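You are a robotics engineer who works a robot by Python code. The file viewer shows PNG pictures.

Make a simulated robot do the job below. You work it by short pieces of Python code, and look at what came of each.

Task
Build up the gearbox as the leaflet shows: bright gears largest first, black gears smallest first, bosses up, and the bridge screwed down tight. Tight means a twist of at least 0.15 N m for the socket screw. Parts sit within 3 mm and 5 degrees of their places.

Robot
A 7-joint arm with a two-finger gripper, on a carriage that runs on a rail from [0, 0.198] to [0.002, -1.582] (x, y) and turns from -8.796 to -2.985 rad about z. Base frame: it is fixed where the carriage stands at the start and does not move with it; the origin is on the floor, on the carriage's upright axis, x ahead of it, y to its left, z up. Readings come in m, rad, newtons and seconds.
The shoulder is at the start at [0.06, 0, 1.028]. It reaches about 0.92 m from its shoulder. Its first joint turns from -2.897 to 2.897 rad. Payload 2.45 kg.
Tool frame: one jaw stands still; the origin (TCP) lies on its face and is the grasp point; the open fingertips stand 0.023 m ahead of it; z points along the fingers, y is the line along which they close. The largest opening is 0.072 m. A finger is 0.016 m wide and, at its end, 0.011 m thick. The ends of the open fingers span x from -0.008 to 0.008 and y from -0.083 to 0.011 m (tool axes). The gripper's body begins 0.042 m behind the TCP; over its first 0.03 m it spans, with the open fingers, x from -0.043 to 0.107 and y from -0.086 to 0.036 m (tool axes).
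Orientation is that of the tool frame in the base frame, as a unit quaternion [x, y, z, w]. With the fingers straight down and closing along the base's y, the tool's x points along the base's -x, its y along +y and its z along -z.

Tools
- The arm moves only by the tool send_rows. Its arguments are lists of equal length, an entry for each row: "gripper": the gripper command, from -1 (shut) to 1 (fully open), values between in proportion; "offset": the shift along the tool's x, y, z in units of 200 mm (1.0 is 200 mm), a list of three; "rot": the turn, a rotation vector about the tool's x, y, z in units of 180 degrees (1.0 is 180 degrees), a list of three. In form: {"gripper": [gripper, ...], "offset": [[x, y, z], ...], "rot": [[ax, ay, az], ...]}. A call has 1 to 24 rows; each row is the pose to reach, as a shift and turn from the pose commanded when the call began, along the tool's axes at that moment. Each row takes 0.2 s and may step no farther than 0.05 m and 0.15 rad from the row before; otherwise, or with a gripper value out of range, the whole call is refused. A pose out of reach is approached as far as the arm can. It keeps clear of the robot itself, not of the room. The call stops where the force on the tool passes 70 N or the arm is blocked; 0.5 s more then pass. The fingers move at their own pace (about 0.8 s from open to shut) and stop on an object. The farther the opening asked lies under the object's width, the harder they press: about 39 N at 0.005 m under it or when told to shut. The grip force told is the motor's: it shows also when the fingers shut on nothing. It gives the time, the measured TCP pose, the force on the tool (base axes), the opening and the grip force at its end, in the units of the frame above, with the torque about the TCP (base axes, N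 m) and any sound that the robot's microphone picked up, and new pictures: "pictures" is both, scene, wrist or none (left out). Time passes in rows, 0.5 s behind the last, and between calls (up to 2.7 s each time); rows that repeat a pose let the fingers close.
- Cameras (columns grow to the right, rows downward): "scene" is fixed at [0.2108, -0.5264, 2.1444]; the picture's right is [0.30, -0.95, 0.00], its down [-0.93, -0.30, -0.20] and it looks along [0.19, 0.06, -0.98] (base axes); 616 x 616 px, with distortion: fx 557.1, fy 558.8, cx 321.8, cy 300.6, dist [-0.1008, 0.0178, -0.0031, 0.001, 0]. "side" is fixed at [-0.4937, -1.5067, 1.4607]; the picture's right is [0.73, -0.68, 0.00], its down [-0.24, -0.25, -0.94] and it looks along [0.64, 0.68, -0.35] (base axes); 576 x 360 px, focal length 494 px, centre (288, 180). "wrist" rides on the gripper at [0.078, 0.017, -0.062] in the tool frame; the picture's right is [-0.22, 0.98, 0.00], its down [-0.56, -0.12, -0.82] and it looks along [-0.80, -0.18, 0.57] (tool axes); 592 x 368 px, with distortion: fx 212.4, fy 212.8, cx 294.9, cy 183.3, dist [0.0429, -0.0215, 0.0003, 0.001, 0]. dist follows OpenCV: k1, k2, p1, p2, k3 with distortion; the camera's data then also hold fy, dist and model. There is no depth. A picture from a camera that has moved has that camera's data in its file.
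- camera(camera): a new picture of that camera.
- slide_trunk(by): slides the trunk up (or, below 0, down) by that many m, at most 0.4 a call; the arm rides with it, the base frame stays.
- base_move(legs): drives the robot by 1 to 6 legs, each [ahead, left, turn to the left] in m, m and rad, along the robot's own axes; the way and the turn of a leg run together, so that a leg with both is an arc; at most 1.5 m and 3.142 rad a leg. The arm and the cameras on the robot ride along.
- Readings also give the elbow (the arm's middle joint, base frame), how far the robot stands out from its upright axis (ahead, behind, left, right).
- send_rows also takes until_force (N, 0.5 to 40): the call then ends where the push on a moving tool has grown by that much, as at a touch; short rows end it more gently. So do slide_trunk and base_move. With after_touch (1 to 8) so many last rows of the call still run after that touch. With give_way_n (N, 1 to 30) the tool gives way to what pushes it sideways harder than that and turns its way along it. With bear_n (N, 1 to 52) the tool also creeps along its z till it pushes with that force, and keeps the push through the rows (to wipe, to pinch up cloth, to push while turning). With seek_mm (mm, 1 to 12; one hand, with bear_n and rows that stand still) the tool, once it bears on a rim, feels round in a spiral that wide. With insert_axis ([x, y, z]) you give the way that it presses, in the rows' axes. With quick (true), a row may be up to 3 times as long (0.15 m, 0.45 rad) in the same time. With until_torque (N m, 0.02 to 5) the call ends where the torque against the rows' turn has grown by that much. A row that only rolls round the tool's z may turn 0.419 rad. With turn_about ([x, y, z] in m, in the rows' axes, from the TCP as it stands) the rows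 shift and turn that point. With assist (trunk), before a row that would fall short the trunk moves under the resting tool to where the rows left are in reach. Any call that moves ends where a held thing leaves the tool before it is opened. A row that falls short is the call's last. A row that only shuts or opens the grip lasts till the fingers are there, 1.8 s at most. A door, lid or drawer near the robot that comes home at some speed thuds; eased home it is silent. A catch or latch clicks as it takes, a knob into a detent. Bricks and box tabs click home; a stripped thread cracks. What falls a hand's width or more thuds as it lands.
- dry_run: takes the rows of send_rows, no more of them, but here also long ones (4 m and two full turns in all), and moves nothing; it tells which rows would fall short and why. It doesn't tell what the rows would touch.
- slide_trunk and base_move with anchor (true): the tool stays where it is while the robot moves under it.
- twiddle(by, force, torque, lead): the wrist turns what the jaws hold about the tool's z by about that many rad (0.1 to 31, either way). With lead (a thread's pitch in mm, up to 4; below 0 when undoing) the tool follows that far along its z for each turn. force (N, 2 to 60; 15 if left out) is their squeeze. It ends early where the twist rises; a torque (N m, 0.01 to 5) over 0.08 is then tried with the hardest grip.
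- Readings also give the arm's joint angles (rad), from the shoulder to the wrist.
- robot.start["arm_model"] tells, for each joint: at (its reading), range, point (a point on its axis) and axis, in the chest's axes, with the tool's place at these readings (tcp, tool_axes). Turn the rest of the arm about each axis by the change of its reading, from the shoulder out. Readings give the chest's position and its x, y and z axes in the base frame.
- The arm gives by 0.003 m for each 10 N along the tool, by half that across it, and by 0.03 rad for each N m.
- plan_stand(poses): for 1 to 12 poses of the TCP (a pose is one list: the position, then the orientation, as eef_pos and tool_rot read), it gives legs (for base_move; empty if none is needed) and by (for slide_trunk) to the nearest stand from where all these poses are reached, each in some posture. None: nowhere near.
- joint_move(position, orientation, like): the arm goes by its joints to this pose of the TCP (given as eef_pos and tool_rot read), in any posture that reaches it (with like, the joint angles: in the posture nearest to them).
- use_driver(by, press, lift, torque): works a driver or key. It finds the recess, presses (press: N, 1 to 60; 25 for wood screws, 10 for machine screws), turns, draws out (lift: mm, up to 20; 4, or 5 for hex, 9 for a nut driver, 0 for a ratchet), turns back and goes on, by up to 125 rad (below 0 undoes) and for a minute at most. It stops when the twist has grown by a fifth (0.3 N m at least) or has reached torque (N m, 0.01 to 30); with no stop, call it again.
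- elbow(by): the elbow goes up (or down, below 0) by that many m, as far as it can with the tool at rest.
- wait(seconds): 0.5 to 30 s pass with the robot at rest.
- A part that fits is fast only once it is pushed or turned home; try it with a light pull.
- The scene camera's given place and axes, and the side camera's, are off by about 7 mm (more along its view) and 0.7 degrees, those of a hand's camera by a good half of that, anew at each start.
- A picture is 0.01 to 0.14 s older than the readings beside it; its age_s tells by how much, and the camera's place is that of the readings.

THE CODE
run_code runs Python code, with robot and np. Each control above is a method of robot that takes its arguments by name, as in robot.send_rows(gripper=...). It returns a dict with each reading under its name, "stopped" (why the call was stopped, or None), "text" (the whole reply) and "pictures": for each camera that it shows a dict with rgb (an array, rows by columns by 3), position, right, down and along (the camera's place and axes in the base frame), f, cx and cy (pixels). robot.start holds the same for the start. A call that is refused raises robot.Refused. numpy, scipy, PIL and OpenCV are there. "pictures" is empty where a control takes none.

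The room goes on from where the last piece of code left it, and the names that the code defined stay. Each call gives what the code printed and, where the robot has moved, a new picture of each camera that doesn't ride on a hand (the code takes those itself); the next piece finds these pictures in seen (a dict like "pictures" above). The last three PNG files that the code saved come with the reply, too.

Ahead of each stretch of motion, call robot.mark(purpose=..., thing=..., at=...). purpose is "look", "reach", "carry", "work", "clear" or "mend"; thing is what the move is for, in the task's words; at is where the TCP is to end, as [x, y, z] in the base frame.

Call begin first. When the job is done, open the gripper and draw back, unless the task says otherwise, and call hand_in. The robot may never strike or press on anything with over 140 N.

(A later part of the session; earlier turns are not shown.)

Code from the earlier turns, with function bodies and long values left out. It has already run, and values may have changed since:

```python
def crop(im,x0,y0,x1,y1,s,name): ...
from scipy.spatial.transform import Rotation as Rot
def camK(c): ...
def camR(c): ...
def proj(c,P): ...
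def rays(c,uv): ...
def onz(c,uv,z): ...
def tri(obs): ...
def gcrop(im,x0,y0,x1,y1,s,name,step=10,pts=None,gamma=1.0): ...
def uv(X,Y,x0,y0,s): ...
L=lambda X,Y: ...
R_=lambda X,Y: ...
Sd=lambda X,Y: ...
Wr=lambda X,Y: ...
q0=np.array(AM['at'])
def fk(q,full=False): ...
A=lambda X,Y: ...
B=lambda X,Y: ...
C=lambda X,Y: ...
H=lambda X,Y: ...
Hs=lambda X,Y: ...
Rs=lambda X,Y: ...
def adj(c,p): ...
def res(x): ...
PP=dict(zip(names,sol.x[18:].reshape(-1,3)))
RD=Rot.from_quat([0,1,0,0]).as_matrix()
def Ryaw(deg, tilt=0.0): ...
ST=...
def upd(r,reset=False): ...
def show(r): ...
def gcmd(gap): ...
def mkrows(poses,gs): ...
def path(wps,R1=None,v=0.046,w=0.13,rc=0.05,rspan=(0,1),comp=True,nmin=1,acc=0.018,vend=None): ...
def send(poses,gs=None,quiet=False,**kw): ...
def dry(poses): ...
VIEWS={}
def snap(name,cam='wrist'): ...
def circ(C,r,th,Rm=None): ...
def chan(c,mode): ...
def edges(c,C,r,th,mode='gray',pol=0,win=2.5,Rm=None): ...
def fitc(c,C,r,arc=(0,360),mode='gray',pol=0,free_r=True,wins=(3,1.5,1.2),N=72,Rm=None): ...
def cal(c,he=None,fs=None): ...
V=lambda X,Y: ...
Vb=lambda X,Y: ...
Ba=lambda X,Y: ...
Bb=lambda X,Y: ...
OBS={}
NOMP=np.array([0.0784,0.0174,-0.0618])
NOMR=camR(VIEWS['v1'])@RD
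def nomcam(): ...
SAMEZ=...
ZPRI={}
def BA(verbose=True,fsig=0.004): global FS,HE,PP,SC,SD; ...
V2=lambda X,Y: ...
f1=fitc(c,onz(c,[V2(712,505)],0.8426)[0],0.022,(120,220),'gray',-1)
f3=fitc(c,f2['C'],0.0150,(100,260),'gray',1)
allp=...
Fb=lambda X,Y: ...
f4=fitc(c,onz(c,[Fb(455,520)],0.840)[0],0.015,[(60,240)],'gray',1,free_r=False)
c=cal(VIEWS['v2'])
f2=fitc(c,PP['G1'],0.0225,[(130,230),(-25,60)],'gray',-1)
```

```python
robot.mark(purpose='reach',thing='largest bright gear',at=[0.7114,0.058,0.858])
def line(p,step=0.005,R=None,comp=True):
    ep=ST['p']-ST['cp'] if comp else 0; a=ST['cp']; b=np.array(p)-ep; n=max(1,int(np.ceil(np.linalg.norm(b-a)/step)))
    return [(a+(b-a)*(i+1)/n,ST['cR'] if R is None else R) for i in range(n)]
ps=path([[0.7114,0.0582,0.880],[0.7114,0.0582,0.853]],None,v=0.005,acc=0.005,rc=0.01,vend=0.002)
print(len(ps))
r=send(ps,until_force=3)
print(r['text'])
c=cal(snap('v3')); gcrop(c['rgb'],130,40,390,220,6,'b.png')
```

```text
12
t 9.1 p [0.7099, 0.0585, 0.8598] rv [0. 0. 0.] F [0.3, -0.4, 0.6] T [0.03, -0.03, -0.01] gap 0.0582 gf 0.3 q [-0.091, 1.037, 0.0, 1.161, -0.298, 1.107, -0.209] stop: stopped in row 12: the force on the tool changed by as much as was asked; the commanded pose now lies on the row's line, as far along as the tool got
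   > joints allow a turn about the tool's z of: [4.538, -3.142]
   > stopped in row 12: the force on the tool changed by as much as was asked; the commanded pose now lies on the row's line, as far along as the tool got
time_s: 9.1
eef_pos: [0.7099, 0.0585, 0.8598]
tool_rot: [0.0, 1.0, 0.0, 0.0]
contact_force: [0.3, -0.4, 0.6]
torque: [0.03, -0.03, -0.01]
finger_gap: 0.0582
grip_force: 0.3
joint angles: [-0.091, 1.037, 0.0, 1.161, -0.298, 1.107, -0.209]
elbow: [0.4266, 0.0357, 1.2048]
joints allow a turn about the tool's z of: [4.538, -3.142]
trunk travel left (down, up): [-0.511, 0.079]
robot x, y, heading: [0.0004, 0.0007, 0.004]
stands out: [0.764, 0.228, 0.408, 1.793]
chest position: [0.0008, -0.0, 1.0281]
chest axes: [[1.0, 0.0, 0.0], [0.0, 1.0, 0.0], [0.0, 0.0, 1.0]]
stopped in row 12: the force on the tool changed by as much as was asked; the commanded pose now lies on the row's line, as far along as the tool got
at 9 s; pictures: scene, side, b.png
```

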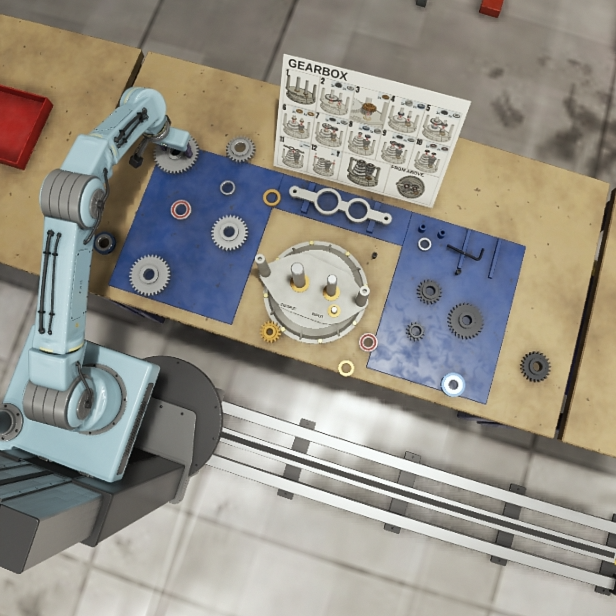

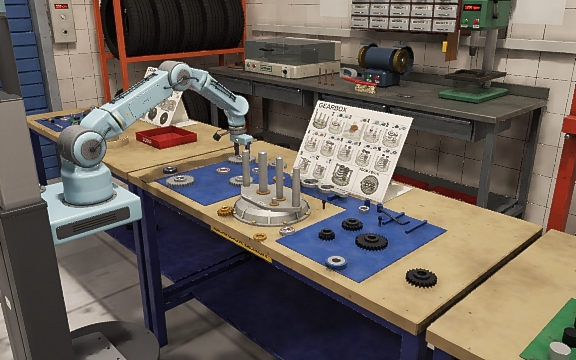

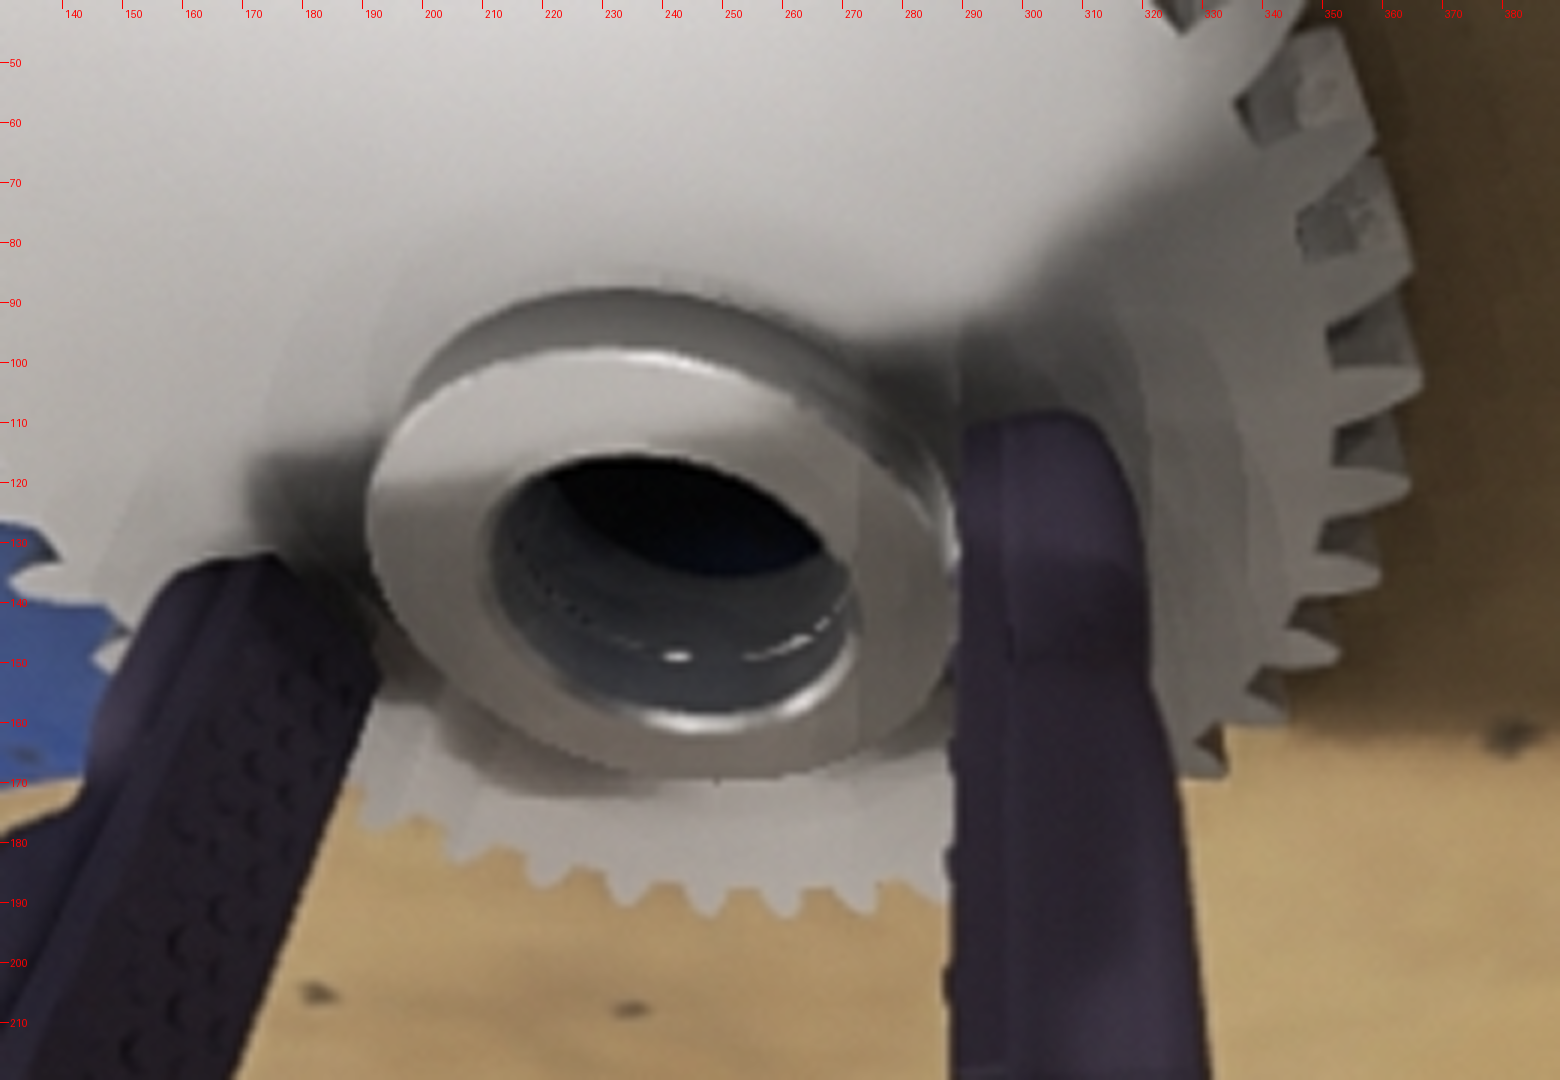

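```python
V3=lambda X,Y:uv(X,Y,130,40,6)
c=cal(VIEWS['v3'])
f2=fitc(c,onz(c,[V3(672,582)],0.8435)[0],0.0225,[(130,230),(-60,40)],'gray',-1); print(f2['C'],f2['r'],f2['rms'],f2['n'])
f3=fitc(c,f2['C'],0.0150,(100,260),'gray',1); print(f3['C'],f3['r'],f3['rms'],f3['n'])
for h in (0.006,0.007,0.008):
    f=fitc(c,f2['C']-[0,0,h],f2['r'],(140,220),'gray',1,free_r=False); print(h,f['C']-f2['C'],f['rms'])
OBS[('v3','G1')]=(f2['uv'],0.3)
OBS[('v2','spot')]=(V2(1430,733),0.5); OBS[('v3','spot')]=(V3(1512,737),0.5)
OBS[('v2','spot2')]=(V2(379,1019),0.3); OBS[('v3','spot2')]=(V3(318,993),0.3)
OBS[('v2','spot3')]=(V2(657,1038),0.3); OBS[('v3','spot3')]=(V3(630,1008),0.3)
SAMEZ.append(['spot','spot2','spot3'])
ZPRI['G1']=(0.8435,0.0008)
s=BA(['G1','G4','out','in','pL','wo','m2','G3','spot','spot2','spot3'])
def toolpose(c0):
    R=camR(c0).T@NOMR; return c0['position']-R@NOMP,R
for v in ('start','v1','v2','v3'):
    p,R=toolpose(VIEWS[v]); print(v,p-VIEWS[v]['tp'],Rot.from_matrix(R@RD.T).as_rotvec(degrees=True))
p,R=toolpose(VIEWS['v3']); print('boss in tool',R.T@(PP['G1']-p))
```

```text
[0.7114 0.0341 0.8435] 0.023065394401975924 0.11140372182742075 28
[0.7107 0.0343 0.8435] 0.014026139691369864 0.07665903359206312 29
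0.006 [-0.0005  0.0006 -0.006 ] 0.0638332675413881
0.007 [ 0.      0.0001 -0.007 ] 0.0647135836439379
0.008 [ 0.0005 -0.0004 -0.008 ] 0.0750514233356581
HE [ 0.0005  0.004   0.0109  0.0106 -0.0061  0.0048] +- [0.0005 0.0004 0.0009 0.002  0.0015 0.0014] FS 0.0008 0.0027 rms 0.59 fing [-1.1 -0.9  2.3  0.4 -0.7  2.2 -0.5 -1.2  2.4  0.5]
cam in tool [ 0.0673  0.0155 -0.0588]
m2 [ 0.3329 -0.2531  0.8221] [1.  0.9 1.1] {'scene': 0.1, 'side': 0.3, 'start': 0.2}
out [ 0.4722 -0.384   1.005 ] [0.9 0.7 0.8] {'scene': 0.1, 'side': 0.1, 'start': 0.1, 'v1': 0.2}
in [ 0.4724 -0.4622  1.005 ] [1.  0.8 0.9] {'scene': 0.2, 'side': 0.2, 'v1': 0.1}
pL [ 0.4725 -0.298   0.9891] [1.  0.6 1. ] {'scene': 0.3, 'side': 0.2, 'start': 0.2, 'v1': 0.1}
G1 [0.7112 0.0339 0.8433] [0.7 0.6 0.7] {'scene': 0.4, 'side': 0.7, 'start': 0.1, 'v1': 0.1, 'v2': 0.2, 'v3': 0.1}
G3 [ 0.5481 -0.1734  0.8434] [1.  0.9 1. ] {'scene': 0.2, 'side': 0.8, 'start': 0.2, 'v1': 0.2}
G4 [ 0.772  -0.124   0.8407] [0.8 0.9 0.8] {'scene': 0.1, 'start': 0.2, 'v1': 0.0, 'v2': 0.0}
wo [ 0.4722 -0.3841  0.8718] [0.9 0.7 1.1] {'v1': 0.1, 'scene': 0.2, 'side': 0.1}
spot [0.7715 0.1104 0.8215] [1.8 0.9 1.5] {'v2': 0.6, 'v3': 0.5}
spot2 [ 0.7978 -0.0674  0.8215] [2.  1.9 1.5] {'v2': 0.0, 'v3': 0.0}
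spot3 [ 0.8131 -0.0218  0.8215] [2.2 1.4 1.5] {'v2': 0.1, 'v3': 0.1}
start [-0.0001  0.0002 -0.0003] [-0.0101  0.0746  0.0181]
v1 [0.     0.0001 0.0006] [0. 0. 0.]
v2 [-0.0003  0.0007 -0.0007] [0.0302 0.106  0.0575]
v3 [0.0015 0.0014 0.0015] [-0.0016  0.0152  0.12  ]
boss in tool [ 0.0002 -0.026   0.018 ]
at 9 s; pictures: none, as the robot has not moved
```

```python
r=robot.wait(seconds=0.5); print(r['text'])
c0=robot.camera(camera='wrist')['pictures']['wrist']; print(toolpose(c0)[0], toolpose(VIEWS['v3'])[0], np.abs(c0['rgb'].astype(float)-VIEWS['v3']['rgb']).mean())
```

```text
time_s: 9.6
eef_pos: [0.7099, 0.0585, 0.8597]
tool_rot: [0.0, 1.0, 0.0, 0.0]
contact_force: [0.6, 1.2, 1.0]
mean force: [0.39, -0.11, 0.6]
torque: [0.0, -0.03, 0.01]
finger_gap: 0.0582
grip_force: 0.2
joint angles: [-0.091, 1.037, 0.0, 1.161, -0.298, 1.105, -0.209]
elbow: [0.4266, 0.0357, 1.2048]
trunk travel left (down, up): [-0.511, 0.079]
robot x, y, heading: [0.0004, 0.0007, 0.004]
stands out: [0.764, 0.228, 0.408, 1.793]
chest position: [0.0008, -0.0, 1.0281]
chest axes: [[1.0, 0.0, 0.0], [0.0, 1.0, 0.0], [0.0, 0.0, 1.0]]
[0.7113 0.0598 0.8612] [0.7114 0.0599 0.8613] 13.254519805131219
at 10 s; pictures: scene, side
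```

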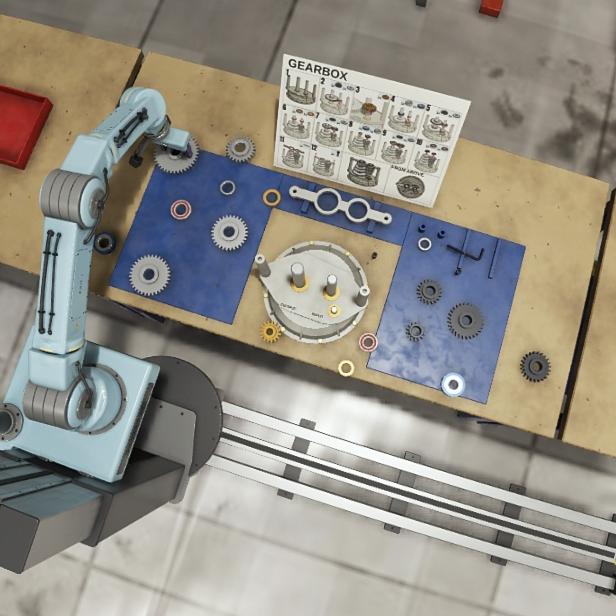

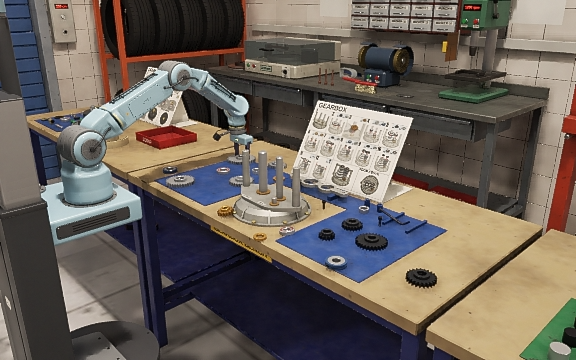

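```python
for v,q in [('start',q0),('v1',[0.674, 0.323, -0.145, 1.742, -0.304, 1.274, -1.19]),('v2',[-0.094, 0.983, -0.005, 1.138, -0.325, 1.203, -0.241]),('v3',[-0.091, 1.037, 0.0, 1.161, -0.298, 1.106, -0.209])]:
    P,R=fk(np.array(q)); P=P+[0.0008,0,1.0281]; print(v,'fk-cam',P-toolpose(VIEWS[v])[0],'fk-read',P-VIEWS[v]['tp'],Rot.from_matrix(R@RD.T).as_rotvec(degrees=True))
ZPRI.pop('G1'); s=BA(['G1','out','m2'])
for v in ('v2','v3'):
    c=cal(VIEWS[v]); f=fitc(c,PP['G1'],0.0228,[(130,230),(-25,40)],'gray',-1); print(v,f['C'],f['r'])
gcrop(VIEWS['v3']['rgb'],140,90,320,180,8,'b.png',gamma=0.5)
```

```text
start fk-cam [ 0.0008 -0.0004  0.0006] fk-read [ 0.0007 -0.0002  0.0003] [ 0.     -0.0057 -0.0057]
v1 fk-cam [ 0.0007  0.0007 -0.0003] fk-read [0.0007 0.0008 0.0003] [0.026  0.1271 0.0079]
v2 fk-cam [-0.0002 -0.0004  0.0002] fk-read [-0.0005  0.0003 -0.0005] [ 0.0236  0.2112 -0.0836]
v3 fk-cam [ 0.0003 -0.0002 -0.0004] fk-read [0.0018 0.0011 0.0011] [ 0.0657  0.0511 -0.0186]
HE [ 0.0005  0.0039  0.0111  0.0105 -0.0058  0.0048] +- [0.0004 0.0004 0.001  0.002  0.0017 0.0014] FS 0.001 0.0027 rms 0.59 fing [-1.3 -0.9  2.3  0.5 -0.5  2.1 -0.6 -1.2  2.4  0.6]
cam in tool [ 0.0672  0.0154 -0.0586]
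m2 [ 0.3331 -0.2534  0.8218] [1.1 1.  1.2] {'scene': 0.1, 'side': 0.3, 'start': 0.2}
out [ 0.4724 -0.3843  1.0048] [0.9 0.8 1. ] {'scene': 0.1, 'side': 0.1, 'start': 0.1, 'v1': 0.2}
G1 [0.7116 0.0336 0.8428] [1.  0.8 1.2] {'scene': 0.4, 'side': 0.7, 'start': 0.2, 'v1': 0.1, 'v2': 0.2, 'v3': 0.1}
v2 [0.7108 0.0341 0.8428] 0.022603588893249607
v3 [0.7115 0.0337 0.8428] 0.02275100945723739
at 10 s; pictures: b.png
```

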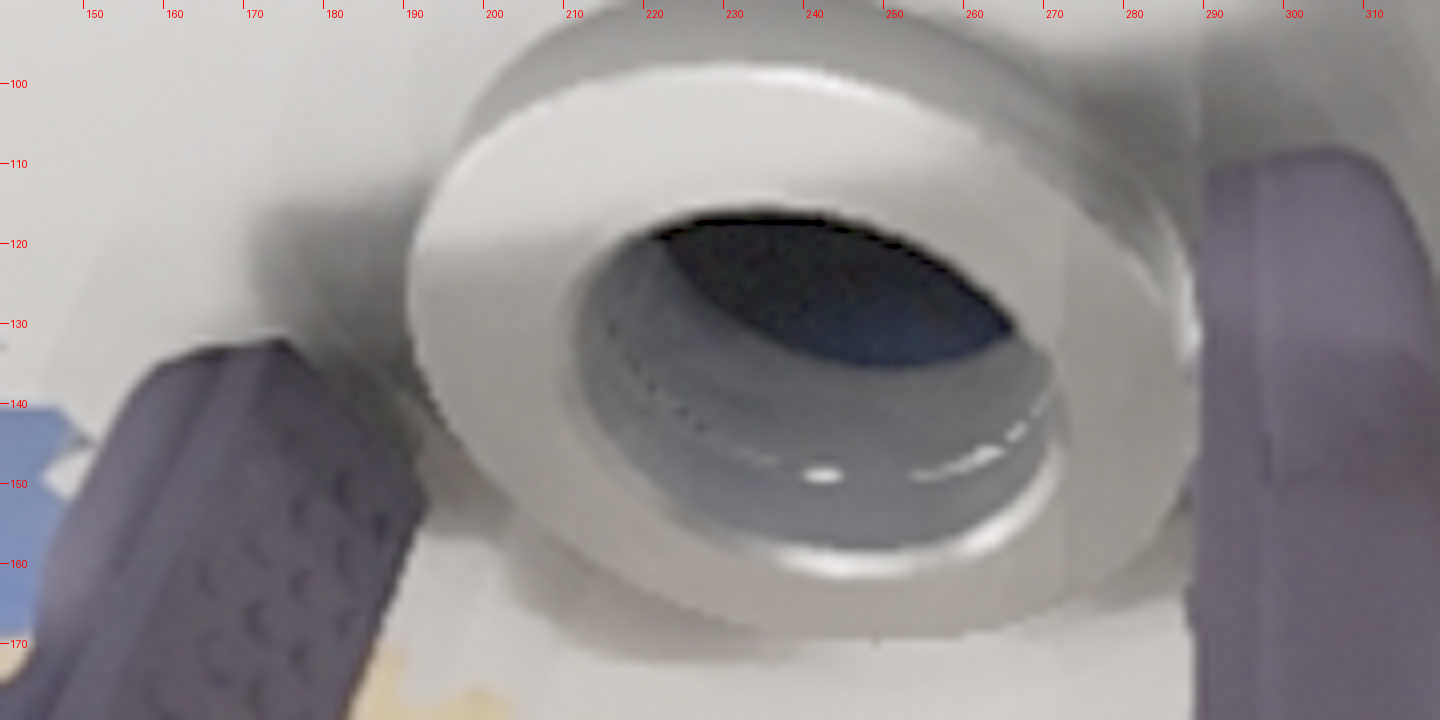

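```python
ZPRI['G1']=(0.8435,0.0012)
LASTV={}
def upd(r,reset=False):
    ep=ST['p']-ST['cp']
    c0=dict(robot.camera(camera='wrist')['pictures']['wrist'])
    ST['p'],ST['R']=toolpose(c0); ST['last']=r
    c0['tp']=ST['p'].copy(); c0['tR']=ST['R'].copy(); c0['gap']=r['finger_gap']; LASTV['c']=c0
    if reset:
        ST['cp']=ST['p']-np.clip(ep,-0.001,0.001)*0; ST['cR']=ST['R'].copy()
def snap(name):
    VIEWS[name]=LASTV['c']; return cal(LASTV['c'])
def show(r):
    e=Rot.from_matrix(ST['R']@RD.T).as_rotvec(degrees=True)
    print('t',r['time_s'],'p',ST['p'],'err',((ST['p']-ST['cp'])*1000).round(1),'rv',np.round(e,2),'F',r.get('mean force',r['contact_force']),'T',r['torque'],'gap',r['finger_gap'],'gf',r['grip_force'],'q',r['joint angles'])
    known=('time_s','eef_pos','tool_rot','contact_force','torque','finger_gap','grip_force','joint angles','elbow','trunk travel','robot x','stands out','chest','joints allow','mean force')
    for l in r['text'].split('\n'):
        if l.strip() and not l.startswith(known): print('   >',l)
upd(r,True)
p=ST['cp']+[0,-0.0026,-0.001]
r=send([(p,ST['cR']),(p,ST['cR'])],[gcmd(0.052),gcmd(0.038)])
c=snap('v4'); gcrop(c['rgb'],130,40,390,220,6,'b.png')
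```

```text
t 10.5 p [0.7109 0.0566 0.86  ] err [-0.4 -0.6 -0.2] rv [-0.01 -0.12  0.07] F [-1.2, 2.3, 1.9] T [-0.07, 0.01, -0.04] gap 0.0458 gf 38.6 q [-0.087, 1.035, 0.0, 1.166, -0.297, 1.1, -0.211]
at 11 s; pictures: scene, side, b.png
```

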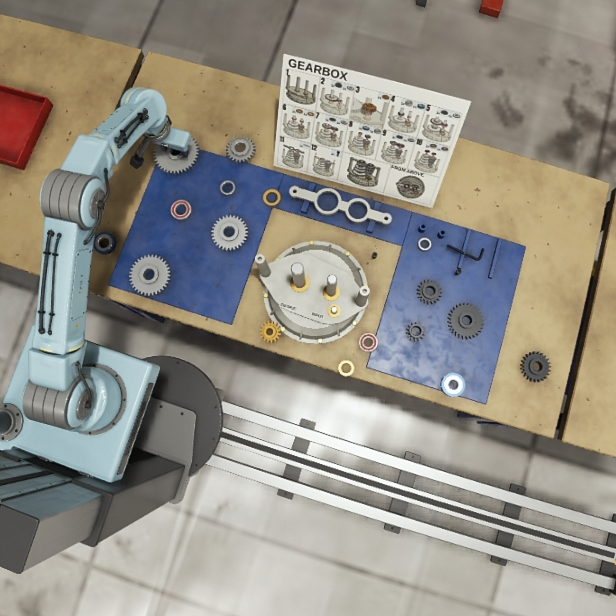

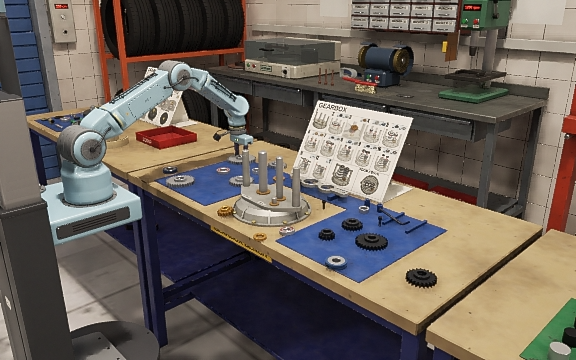

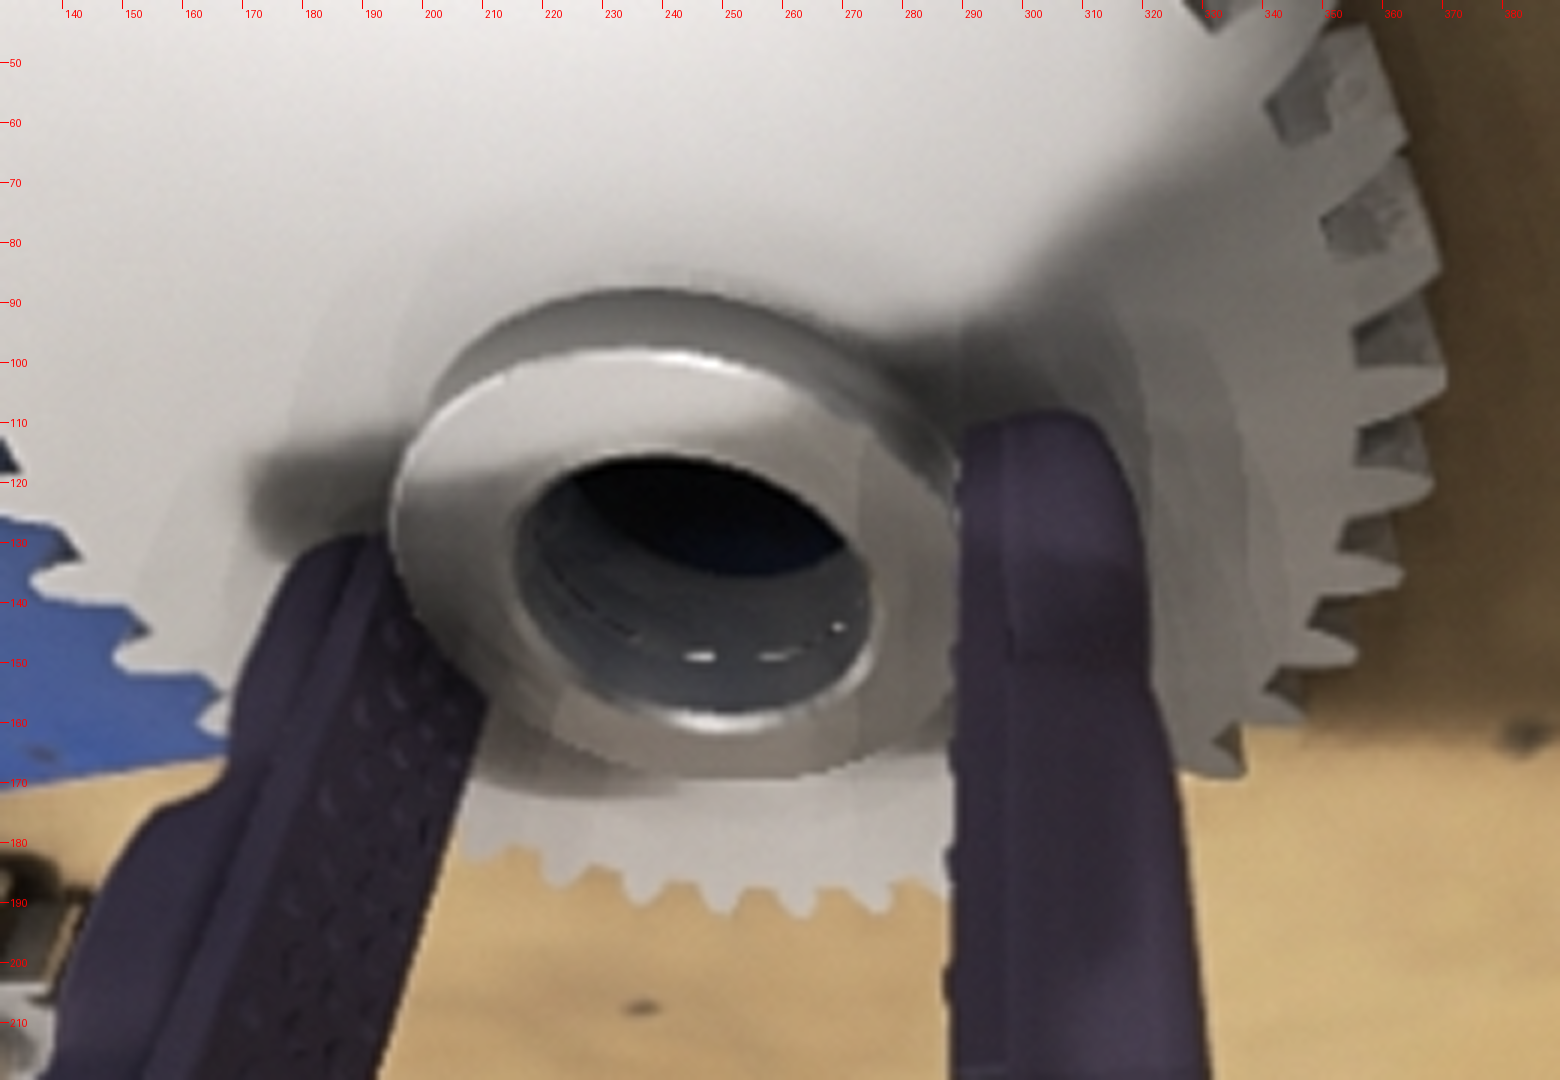

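```python
def fuse(r,c0):
    pc,Rc=toolpose(c0); P,Rf=fk(np.array(r['joint angles'])); Ch=np.array(r['chest axes']).T
    pf=np.array(r['chest position'])+Ch@P-[0.0004,0.0001,0]; Rf=Ch@Rf
    p=(pc+np.array(r['eef_pos'])+pf)/3; R=Rot.from_matrix([Rc,Rf]).mean().as_matrix()
    c0=dict(c0); c0['raw']=(pc,np.array(r['eef_pos']),pf); c0['position']=p+R@NOMP; c0['right'],c0['down'],c0['along']=NOMR@R.T
    c0['tp']=p.copy(); c0['tR']=R.copy(); c0['gap']=r['finger_gap']; return c0
def upd(r,reset=False):
    c0=fuse(r,robot.camera(camera='wrist')['pictures']['wrist'])
    ST['p'],ST['R']=c0['tp'].copy(),c0['tR'].copy(); ST['last']=r; LASTV['c']=c0
    if reset: ST['cp']=ST['p'].copy(); ST['cR']=ST['R'].copy()
for v,q in [('start',q0),('v1',[0.674, 0.323, -0.145, 1.742, -0.304, 1.274, -1.19]),('v2',[-0.094, 0.983, -0.005, 1.138, -0.325, 1.203, -0.241]),('v3',[-0.091, 1.037, 0.0, 1.161, -0.298, 1.106, -0.209])]:
    VIEWS[v]=fuse({'joint angles':q,'chest axes':np.eye(3),'chest position':[0.0008,0,1.0281],'eef_pos':VIEWS[v]['tp'],'finger_gap':VIEWS[v]['gap']},VIEWS[v])
upd(ST['last']); VIEWS['v4']=LASTV['c']; print(ST['p'],LASTV['c']['raw'])
robot.mark(purpose='carry',thing='largest bright gear',at=[0.472,-0.361,0.968])
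p=ST['p']
r=send(path([[p[0],p[1],1.0],[0.56,-0.14,1.075],[0.49,-0.25,1.07]],RD,rc=0.1,acc=0.012))
c=snap('v5'); gcrop(c['rgb'],0,0,400,250,3.9,'b.png',pts=proj(c,[PP[k] for k in('out','in','pL','pR','wo','wi')]))
```

```text
[0.711  0.057  0.8604] (array([0.7109, 0.0566, 0.86  ]), array([0.7111, 0.0576, 0.8603]), array([0.7109, 0.0569, 0.8609]))
t 14.1 p [ 0.4914 -0.2482  1.0664] err [ 1.   1.7 -3.4] rv [ 0.14  0.2  -0.01] F [-0.4, -0.3, -9.6] T [0.21, 0.01, -0.03] gap 0.0451 gf 38.0 q [0.469, 0.421, -0.073, 1.693, -0.298, 1.213, -0.888]
at 14 s; pictures: scene, side, b.png
```

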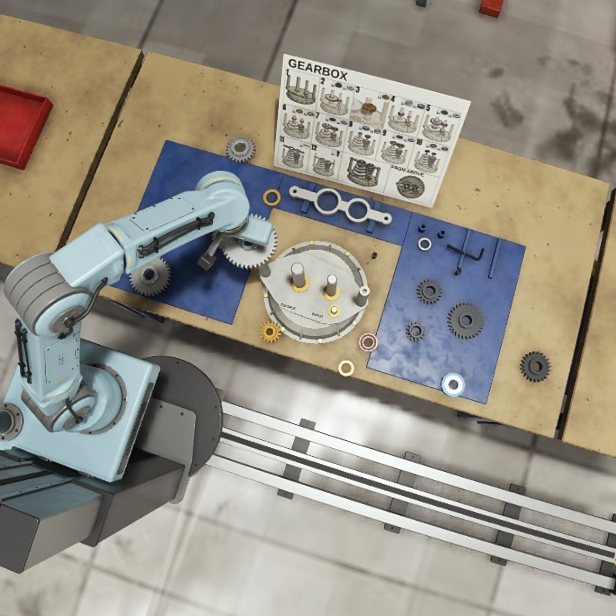

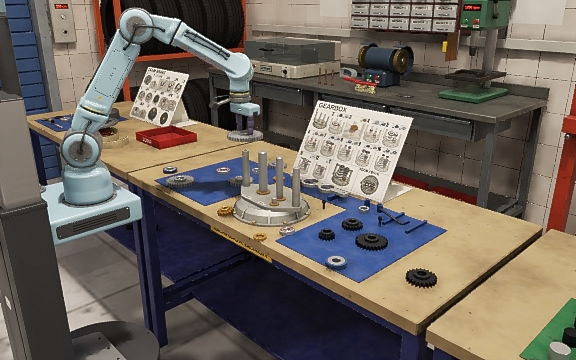

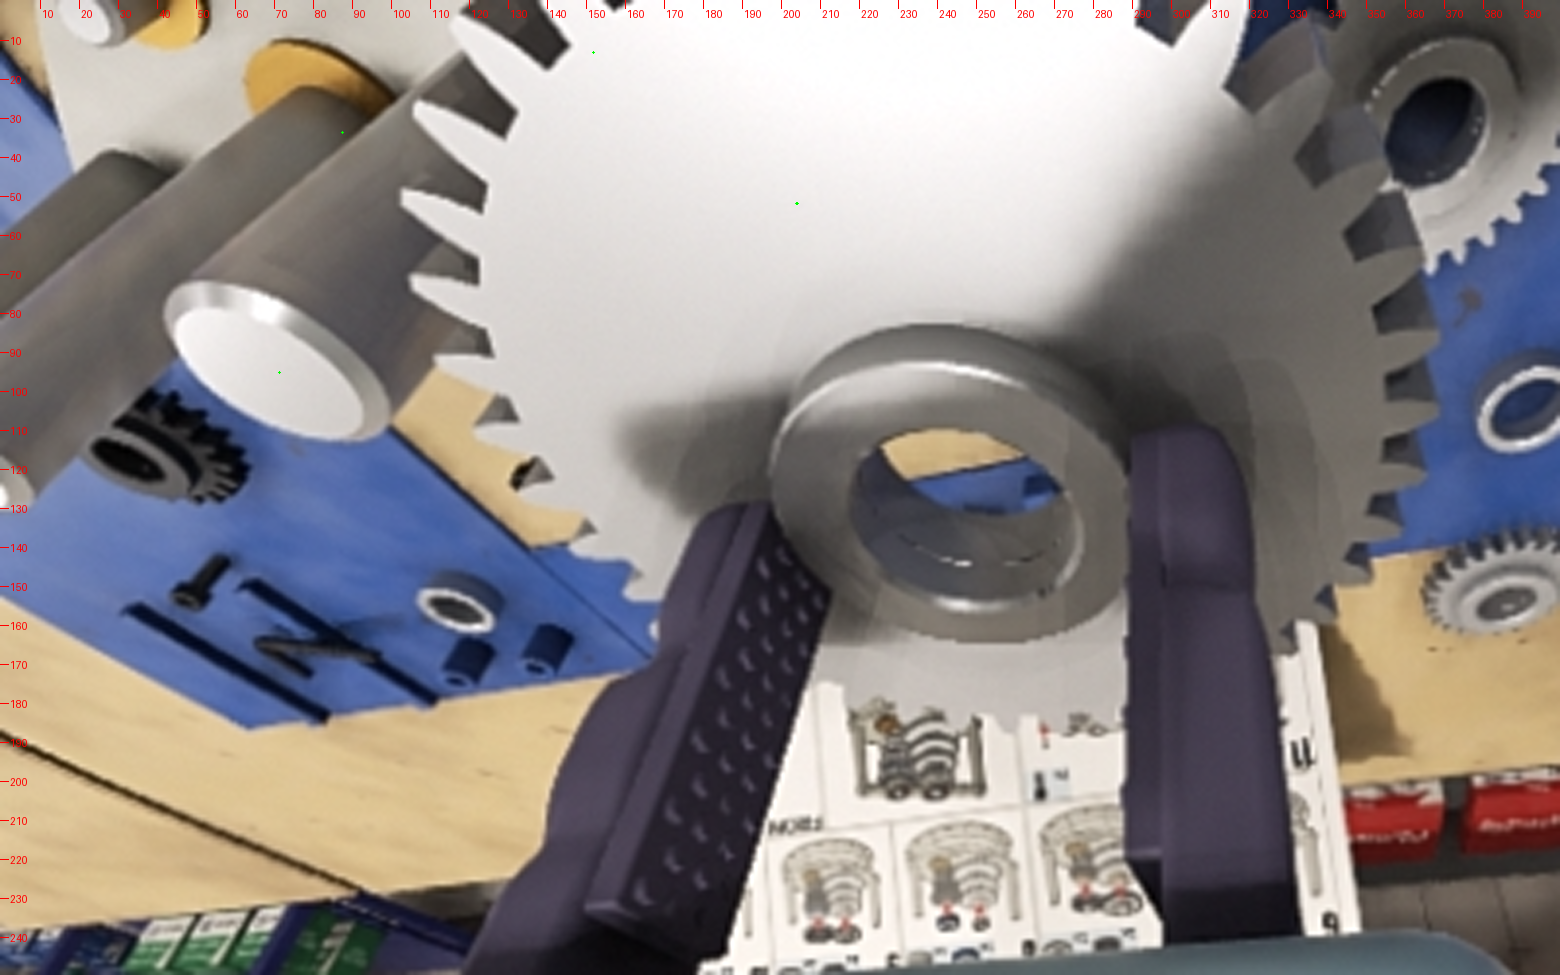

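```python
V5=lambda X,Y:uv(X,Y,0,0,3.9)
def tcam(c0):
    c=cal(nomcam()); c['rgb']=c0['rgb']; return c
RT=np.diag([-1.,1,-1])   # circle frame like the world's at default yaw
def inhand(c0,r,z0,arcs,mode='gray',pol=-1,C0=None,wins=(4,2,1.2)):
    c=tcam(c0); C=np.array([0,-r,z0]) if C0 is None else np.array(C0)
    for it in range(3):
        f=fitc(c,C,r,arcs,mode,pol,Rm=RT,wins=wins if it==0 else (1.2,))
        C=c['position']+(f['C']-c['position'])*r/f['r']
    return C,f
for v,z in (('v4',0.016),('v5',0.019)):
    C,f=inhand(VIEWS[v],0.0227,z,[(120,240),(-50,50)],pol=0); print(v,C,f['r'],f['rms'],f['n'])
c=cal(VIEWS['v5'])
ft=fitc(c,onz(c,[V5(268,370)],1.005)[0],0.012,(0,360),'gray',-1,wins=(1.5,1.2)); print(ft['C'],ft['r'],ft['rms'])
fo=fitc(c,ft['C']-[0,0,0.002],0.014,(20,200),'gray',-1,wins=(1.5,1.2)); print(fo['C'],fo['r'],fo['rms'])
gcrop(c['rgb'],30,55,130,125,10,'a.png',pts=list(ft['fit'])+list(fo['fit']))
gcrop(c['rgb'],170,70,310,180,9,'b.png',pts=f['fit'])
c2=robot.camera(camera='wrist')['pictures']['wrist']; print(inhand(c2,0.0227,0.019,[(120,240),(-50,50)],pol=0)[0])
```

```text
v4 [ 0.0009 -0.0233  0.0163] 0.02269322072182808 0.06729562140459856 40
v5 [ 0.0008 -0.0233  0.02  ] 0.022709305851362376 0.11728618050625042 43
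[ 0.4726 -0.3862  1.005 ] 0.011777847664638757 0.13941289863526932
[ 0.4723 -0.3853  1.003 ] 0.01419135959889939 0.07562426722750573
[ 0.0008 -0.0233  0.02  ]
at 14 s; pictures: a.png, b.png
```

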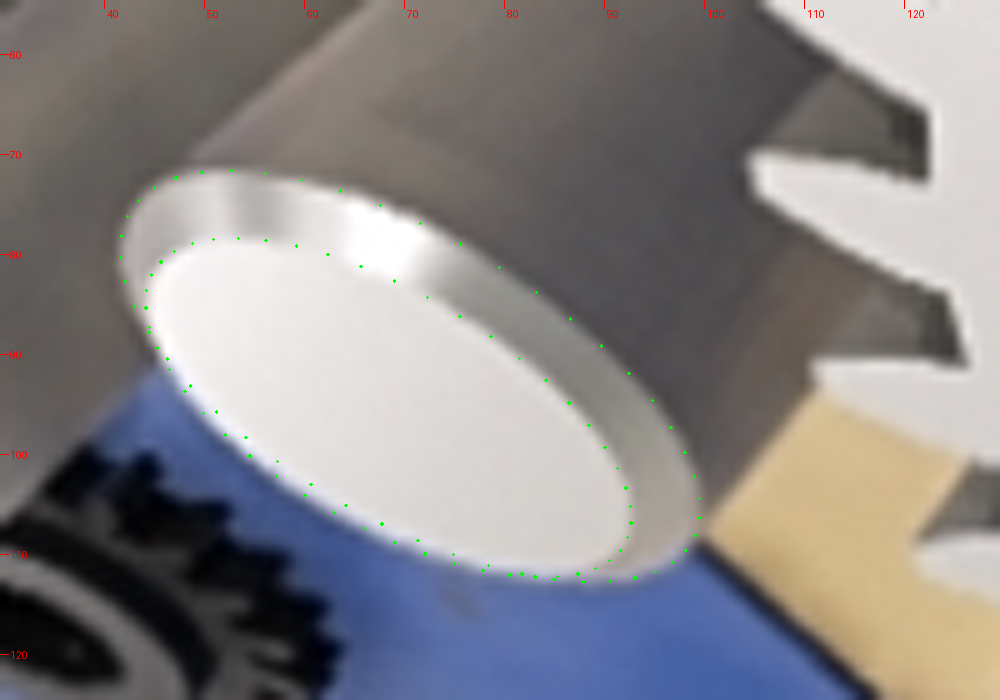

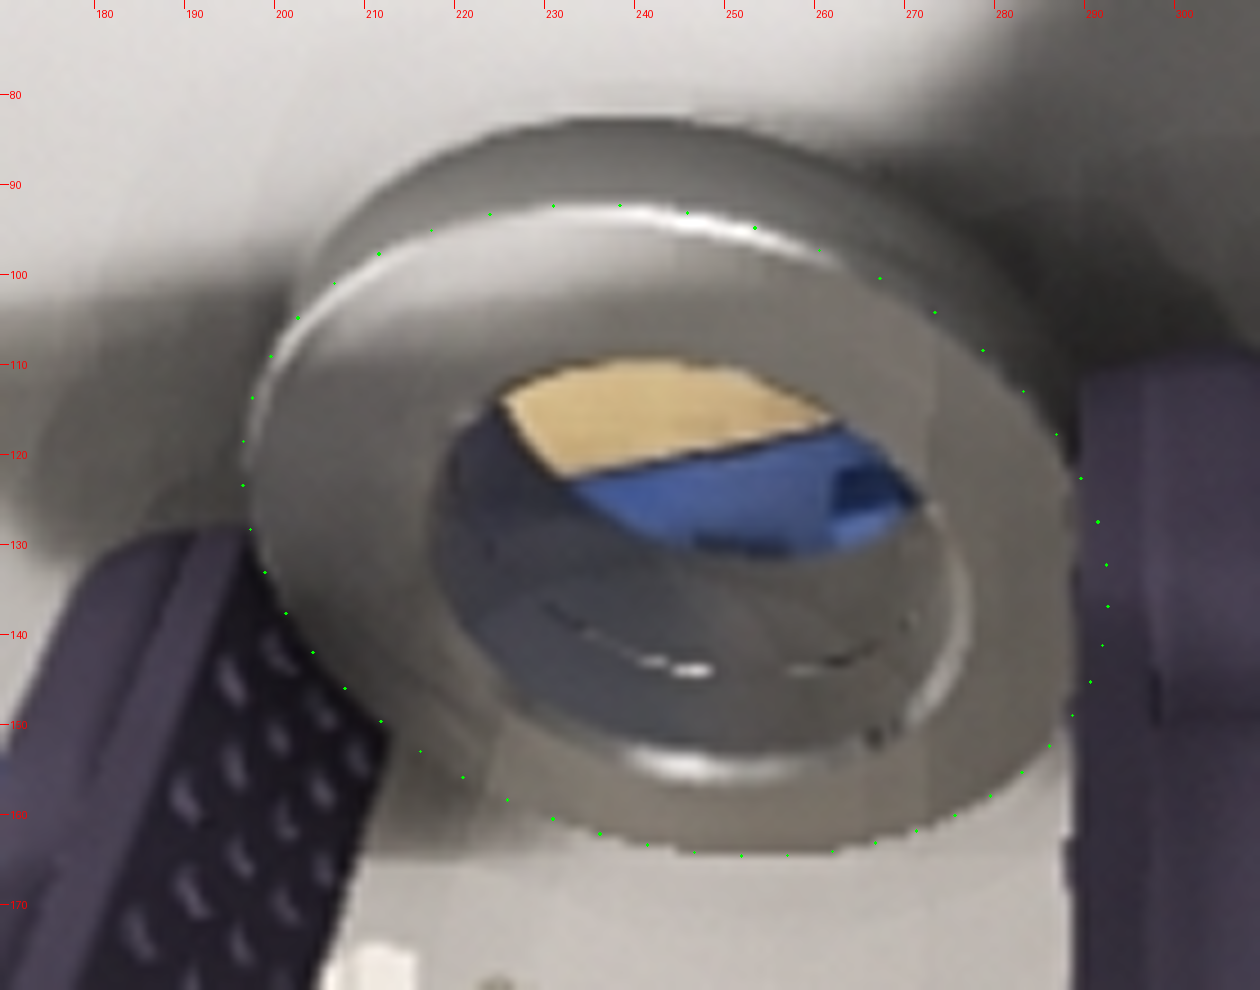

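```python
for i in range(3):
    c2=robot.camera(camera='wrist')['pictures']['wrist']; print((inhand(c2,0.0227,0.020,[(120,240),(-50,50)],pol=0)[0]*1000).round(2),c2['age_s'])
print((inhand(VIEWS['v5'],0.0227,0.020,[(120,240),(-50,50)],pol=0)[0]*1000).round(2))
OBS[('v5','out')]=(ft['uv'],0.3)
c=cal(VIEWS['v1']); f=fitc(c,PP['out']-[0,0,0.002],0.0142,(90,270),'gray',-1,free_r=False); OBS[('v1','out')]=(proj(c,f['C']+[0,0,0.002])[0],0.25); print(f['C'],OBS[('v1','out')])
f=fitc(c,PP['in']-[0,0,0.002],0.0112,(90,270),'gray',-1,free_r=False); OBS[('v1','in')]=(proj(c,f['C']+[0,0,0.002])[0],0.25); print(f['C'])
c=cal(VIEWS['v5'])
f=fitc(c,PP['wi'],0.0197,(100,200),'yel',-1,free_r=False); OBS[('v5','wi')]=(f['uv'],0.5); print(f['C'],f['rms'])
f=fitc(c,PP['spS'],0.0167,(-90,100),'gray',-1); OBS[('v5','spS')]=(f['uv'],0.3); print(f['C'],f['r'],f['rms'])
f=fitc(c,PP['spL'],0.019,(0,360),'gray',-1); OBS[('v5','spL')]=(f['uv'],0.3); print(f['C'],f['r'],f['rms'])
OBS[('v5','m5')]=(V5(247,729),0.5); OBS[('v5','m6')]=(V5(528,548),0.5); OBS[('v5','B2')]=(V5(127,460),0.5); OBS[('v5','G4')]=(V5(1503,604),0.5); OBS[('v5','s2')]=(V5(190,600),0.6)
s=BA(['G1','out','in','pL','pR','stub','wo','m2','spS','B2','s2'])
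```

```text
[  0.78 -23.34  20.04] 0.133
[  0.8  -23.33  20.02] 0.133
[  0.8  -23.35  20.03] 0.133
[  0.8  -23.32  20.01]
[ 0.4735 -0.3848  1.0028] (array([261.0285, 148.5539]), 0.25)
[ 0.4738 -0.4636  1.0028]
[ 0.4717 -0.4627  0.8715] 0.05405167269201273
[ 0.6637 -0.6464  0.8376] 0.016809541881365023 0.1580180310864458
[ 0.6557 -0.1305  0.8378] 0.01894990019482657 0.07664049963017358
HE [ 0.0005  0.004   0.0107  0.0106 -0.0063  0.0048] +- [0.0005 0.0003 0.0009 0.0015 0.0014 0.0013] FS 0.0023 0.0025 rms 0.58 fing [-1.1 -0.9  2.3  0.4 -0.7  2.2 -0.5 -1.1  2.4  0.5]
cam in tool [ 0.0675  0.0155 -0.0589]
m2 [ 0.3327 -0.2535  0.8227] [1.  1.  1.1] {'scene': 0.1, 'side': 0.3, 'start': 0.1}
out [ 0.4721 -0.3842  1.006 ] [0.7 0.7 0.7] {'scene': 0.2, 'side': 0.2, 'start': 0.5, 'v1': 0.2, 'v5': 0.3}
in [ 0.4721 -0.4622  1.0061] [0.8 0.8 0.8] {'scene': 0.2, 'side': 0.4, 'v1': 0.1}
pL [ 0.4722 -0.2981  0.9893] [1.  0.7 1.1] {'scene': 0.3, 'side': 0.1, 'start': 0.2, 'v1': 0.1}
pR [ 0.4728 -0.5351  0.9893] [1.2 1.  1.1] {'scene': 0.1, 'side': 0.2, 'start': 0.4}
stub [ 0.432  -0.4817  0.8902] [0.9 0.8 1.2] {'scene': 0.2, 'side': 0.2, 'v1': 0.2}
B2 [ 0.5536 -0.6877  0.8438] [1.3 1.2 1. ] {'scene': 0.1, 'side': 0.0, 'start': 0.2, 'v5': 0.2}
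spS [ 0.6638 -0.6444  0.8382] [1.3 1.2 1.1] {'scene': 0.4, 'side': 0.1, 'start': 0.3, 'v1': 0.0, 'v5': 0.1}
G1 [0.7109 0.0333 0.8428] [0.8 0.7 0.9] {'scene': 0.4, 'side': 0.6, 'start': 0.3, 'v1': 0.1, 'v2': 0.1, 'v3': 0.1}
s2 [ 0.6186 -0.7387  0.8532] [1.4 1.3 1.3] {'scene': 0.1, 'side': 0.1, 'v5': 0.1}
wo [ 0.472  -0.3842  0.8718] [0.8 0.7 1. ] {'v1': 0.0, 'scene': 0.2, 'side': 0.1}
at 14 s; pictures: none, as the robot has not moved
```

```python
C,f=inhand(VIEWS['v5'],0.0227,0.020,[(120,240),(-50,50)],pol=0); print(C)
tgt=np.array([PP['out'][0]+C[0],PP['out'][1]-C[1],1.051]); print(tgt)
r=send(path([[tgt[0],tgt[1],1.064],tgt],RD,rc=0.012,acc=0.006,vend=0.004))
c=snap('v6'); C,f=inhand(VIEWS['v6'],0.0227,0.020,[(120,240),(-50,50)],pol=0); print(C, 'gear xy',ST['p']+ST['R']@C)
gcrop(c['rgb'],100,20,400,220,5,'b.png',pts=proj(c,circ(PP['out'],0.0118,np.linspace(0,6.28,40))))
```

```text
[ 0.001  -0.0232  0.0198]
[ 0.4731 -0.361   1.051 ]
t 16.5 p [ 0.4724 -0.3622  1.0532] err [ 0.3  0.5 -1.2] rv [-0.05 -0.04  0.02] F [0.0, 0.9, -9.5] T [0.21, -0.04, -0.01] gap 0.0451 gf 37.2 q [0.658, 0.55, -0.096, 1.515, -0.297, 1.269, -1.119]
[ 0.001  -0.0232  0.0198] gear xy [ 0.4714 -0.3854  1.0334]
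at 16 s; pictures: scene, side, b.png
```

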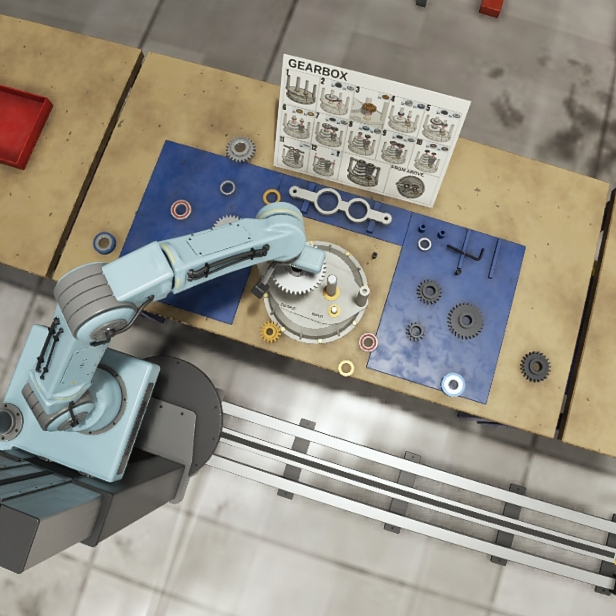

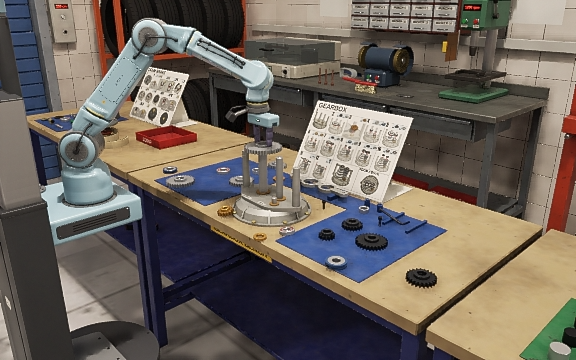

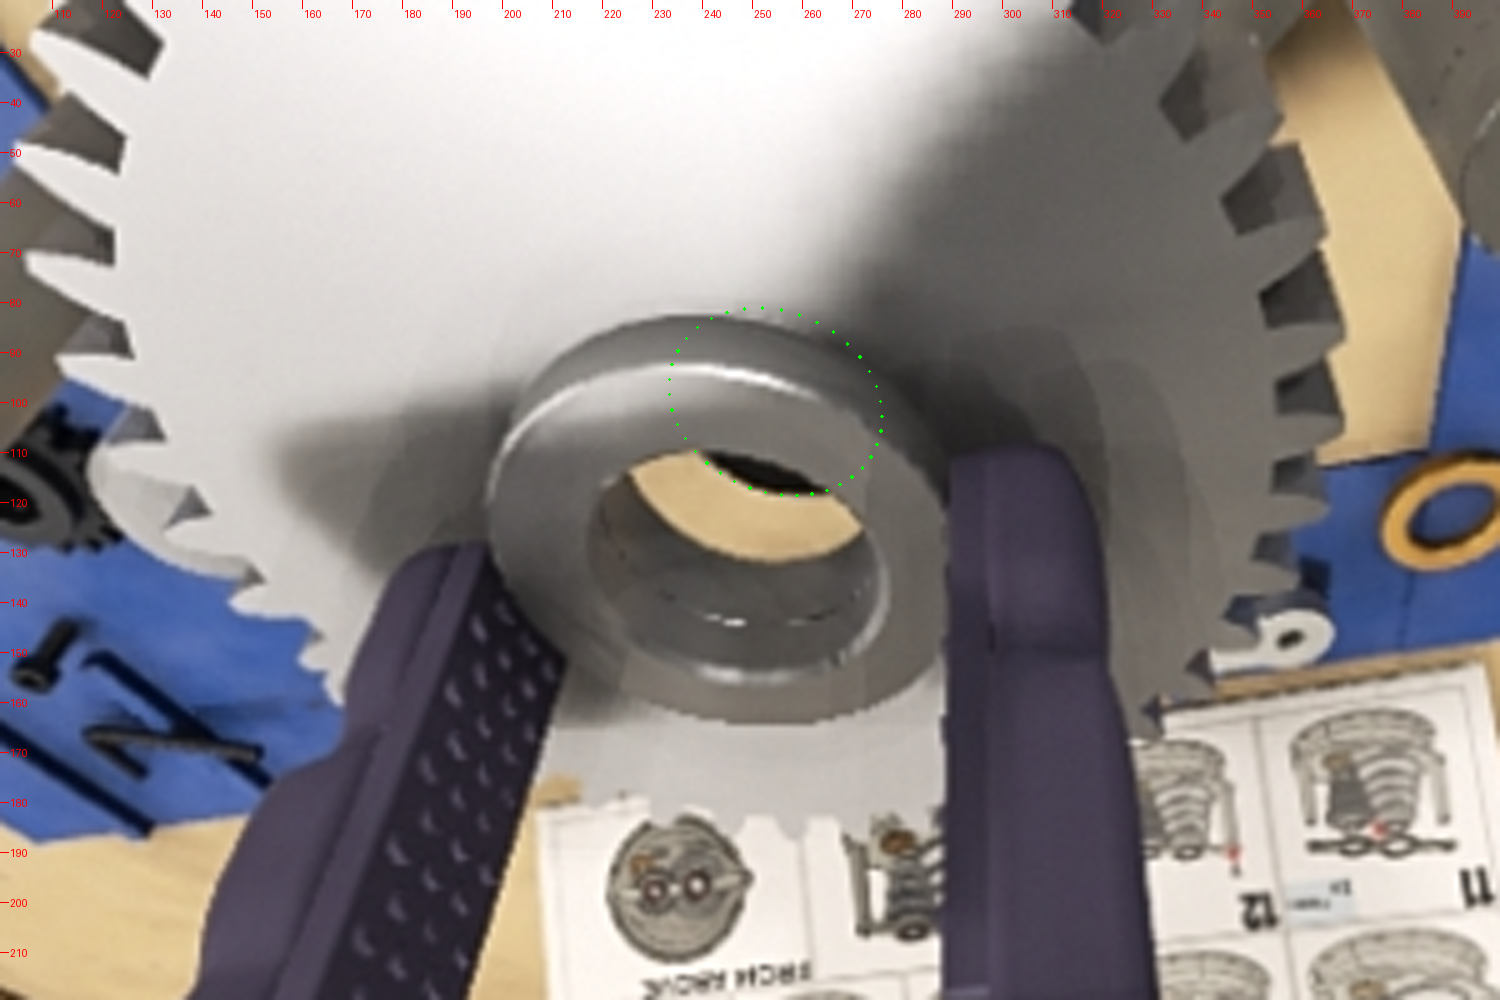

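```python
xy=np.array([0.4731,-0.3612])
ps=path([[*xy,1.049],[*xy,0.969]],None,v=0.005,acc=0.002,rc=0.002,vend=0.003); print(len(ps))
r=send(ps,until_force=8)
c=snap('v7'); gcrop(c['rgb'],100,20,400,280,4.5,'b.png',pts=proj(c,circ(PP['out'],0.0118,np.linspace(0,6.28,40))))
```

```text
19
t 18.0 p [ 0.4711 -0.3607  1.0436] err [0. 0. 0.] rv [ 0.17 -0.02 -0.09] F [0.6, 2.9, -9.5] T [0.33, -0.03, 0.01] gap 0.0451 gf 38.0 q [0.66, 0.557, -0.093, 1.534, -0.283, 1.241, -1.11]
   > stopped in row 5: the force on the tool changed by as much as was asked; the commanded pose now lies on the row's line, as far along as the tool got
at 18 s; pictures: scene, side, b.png
```

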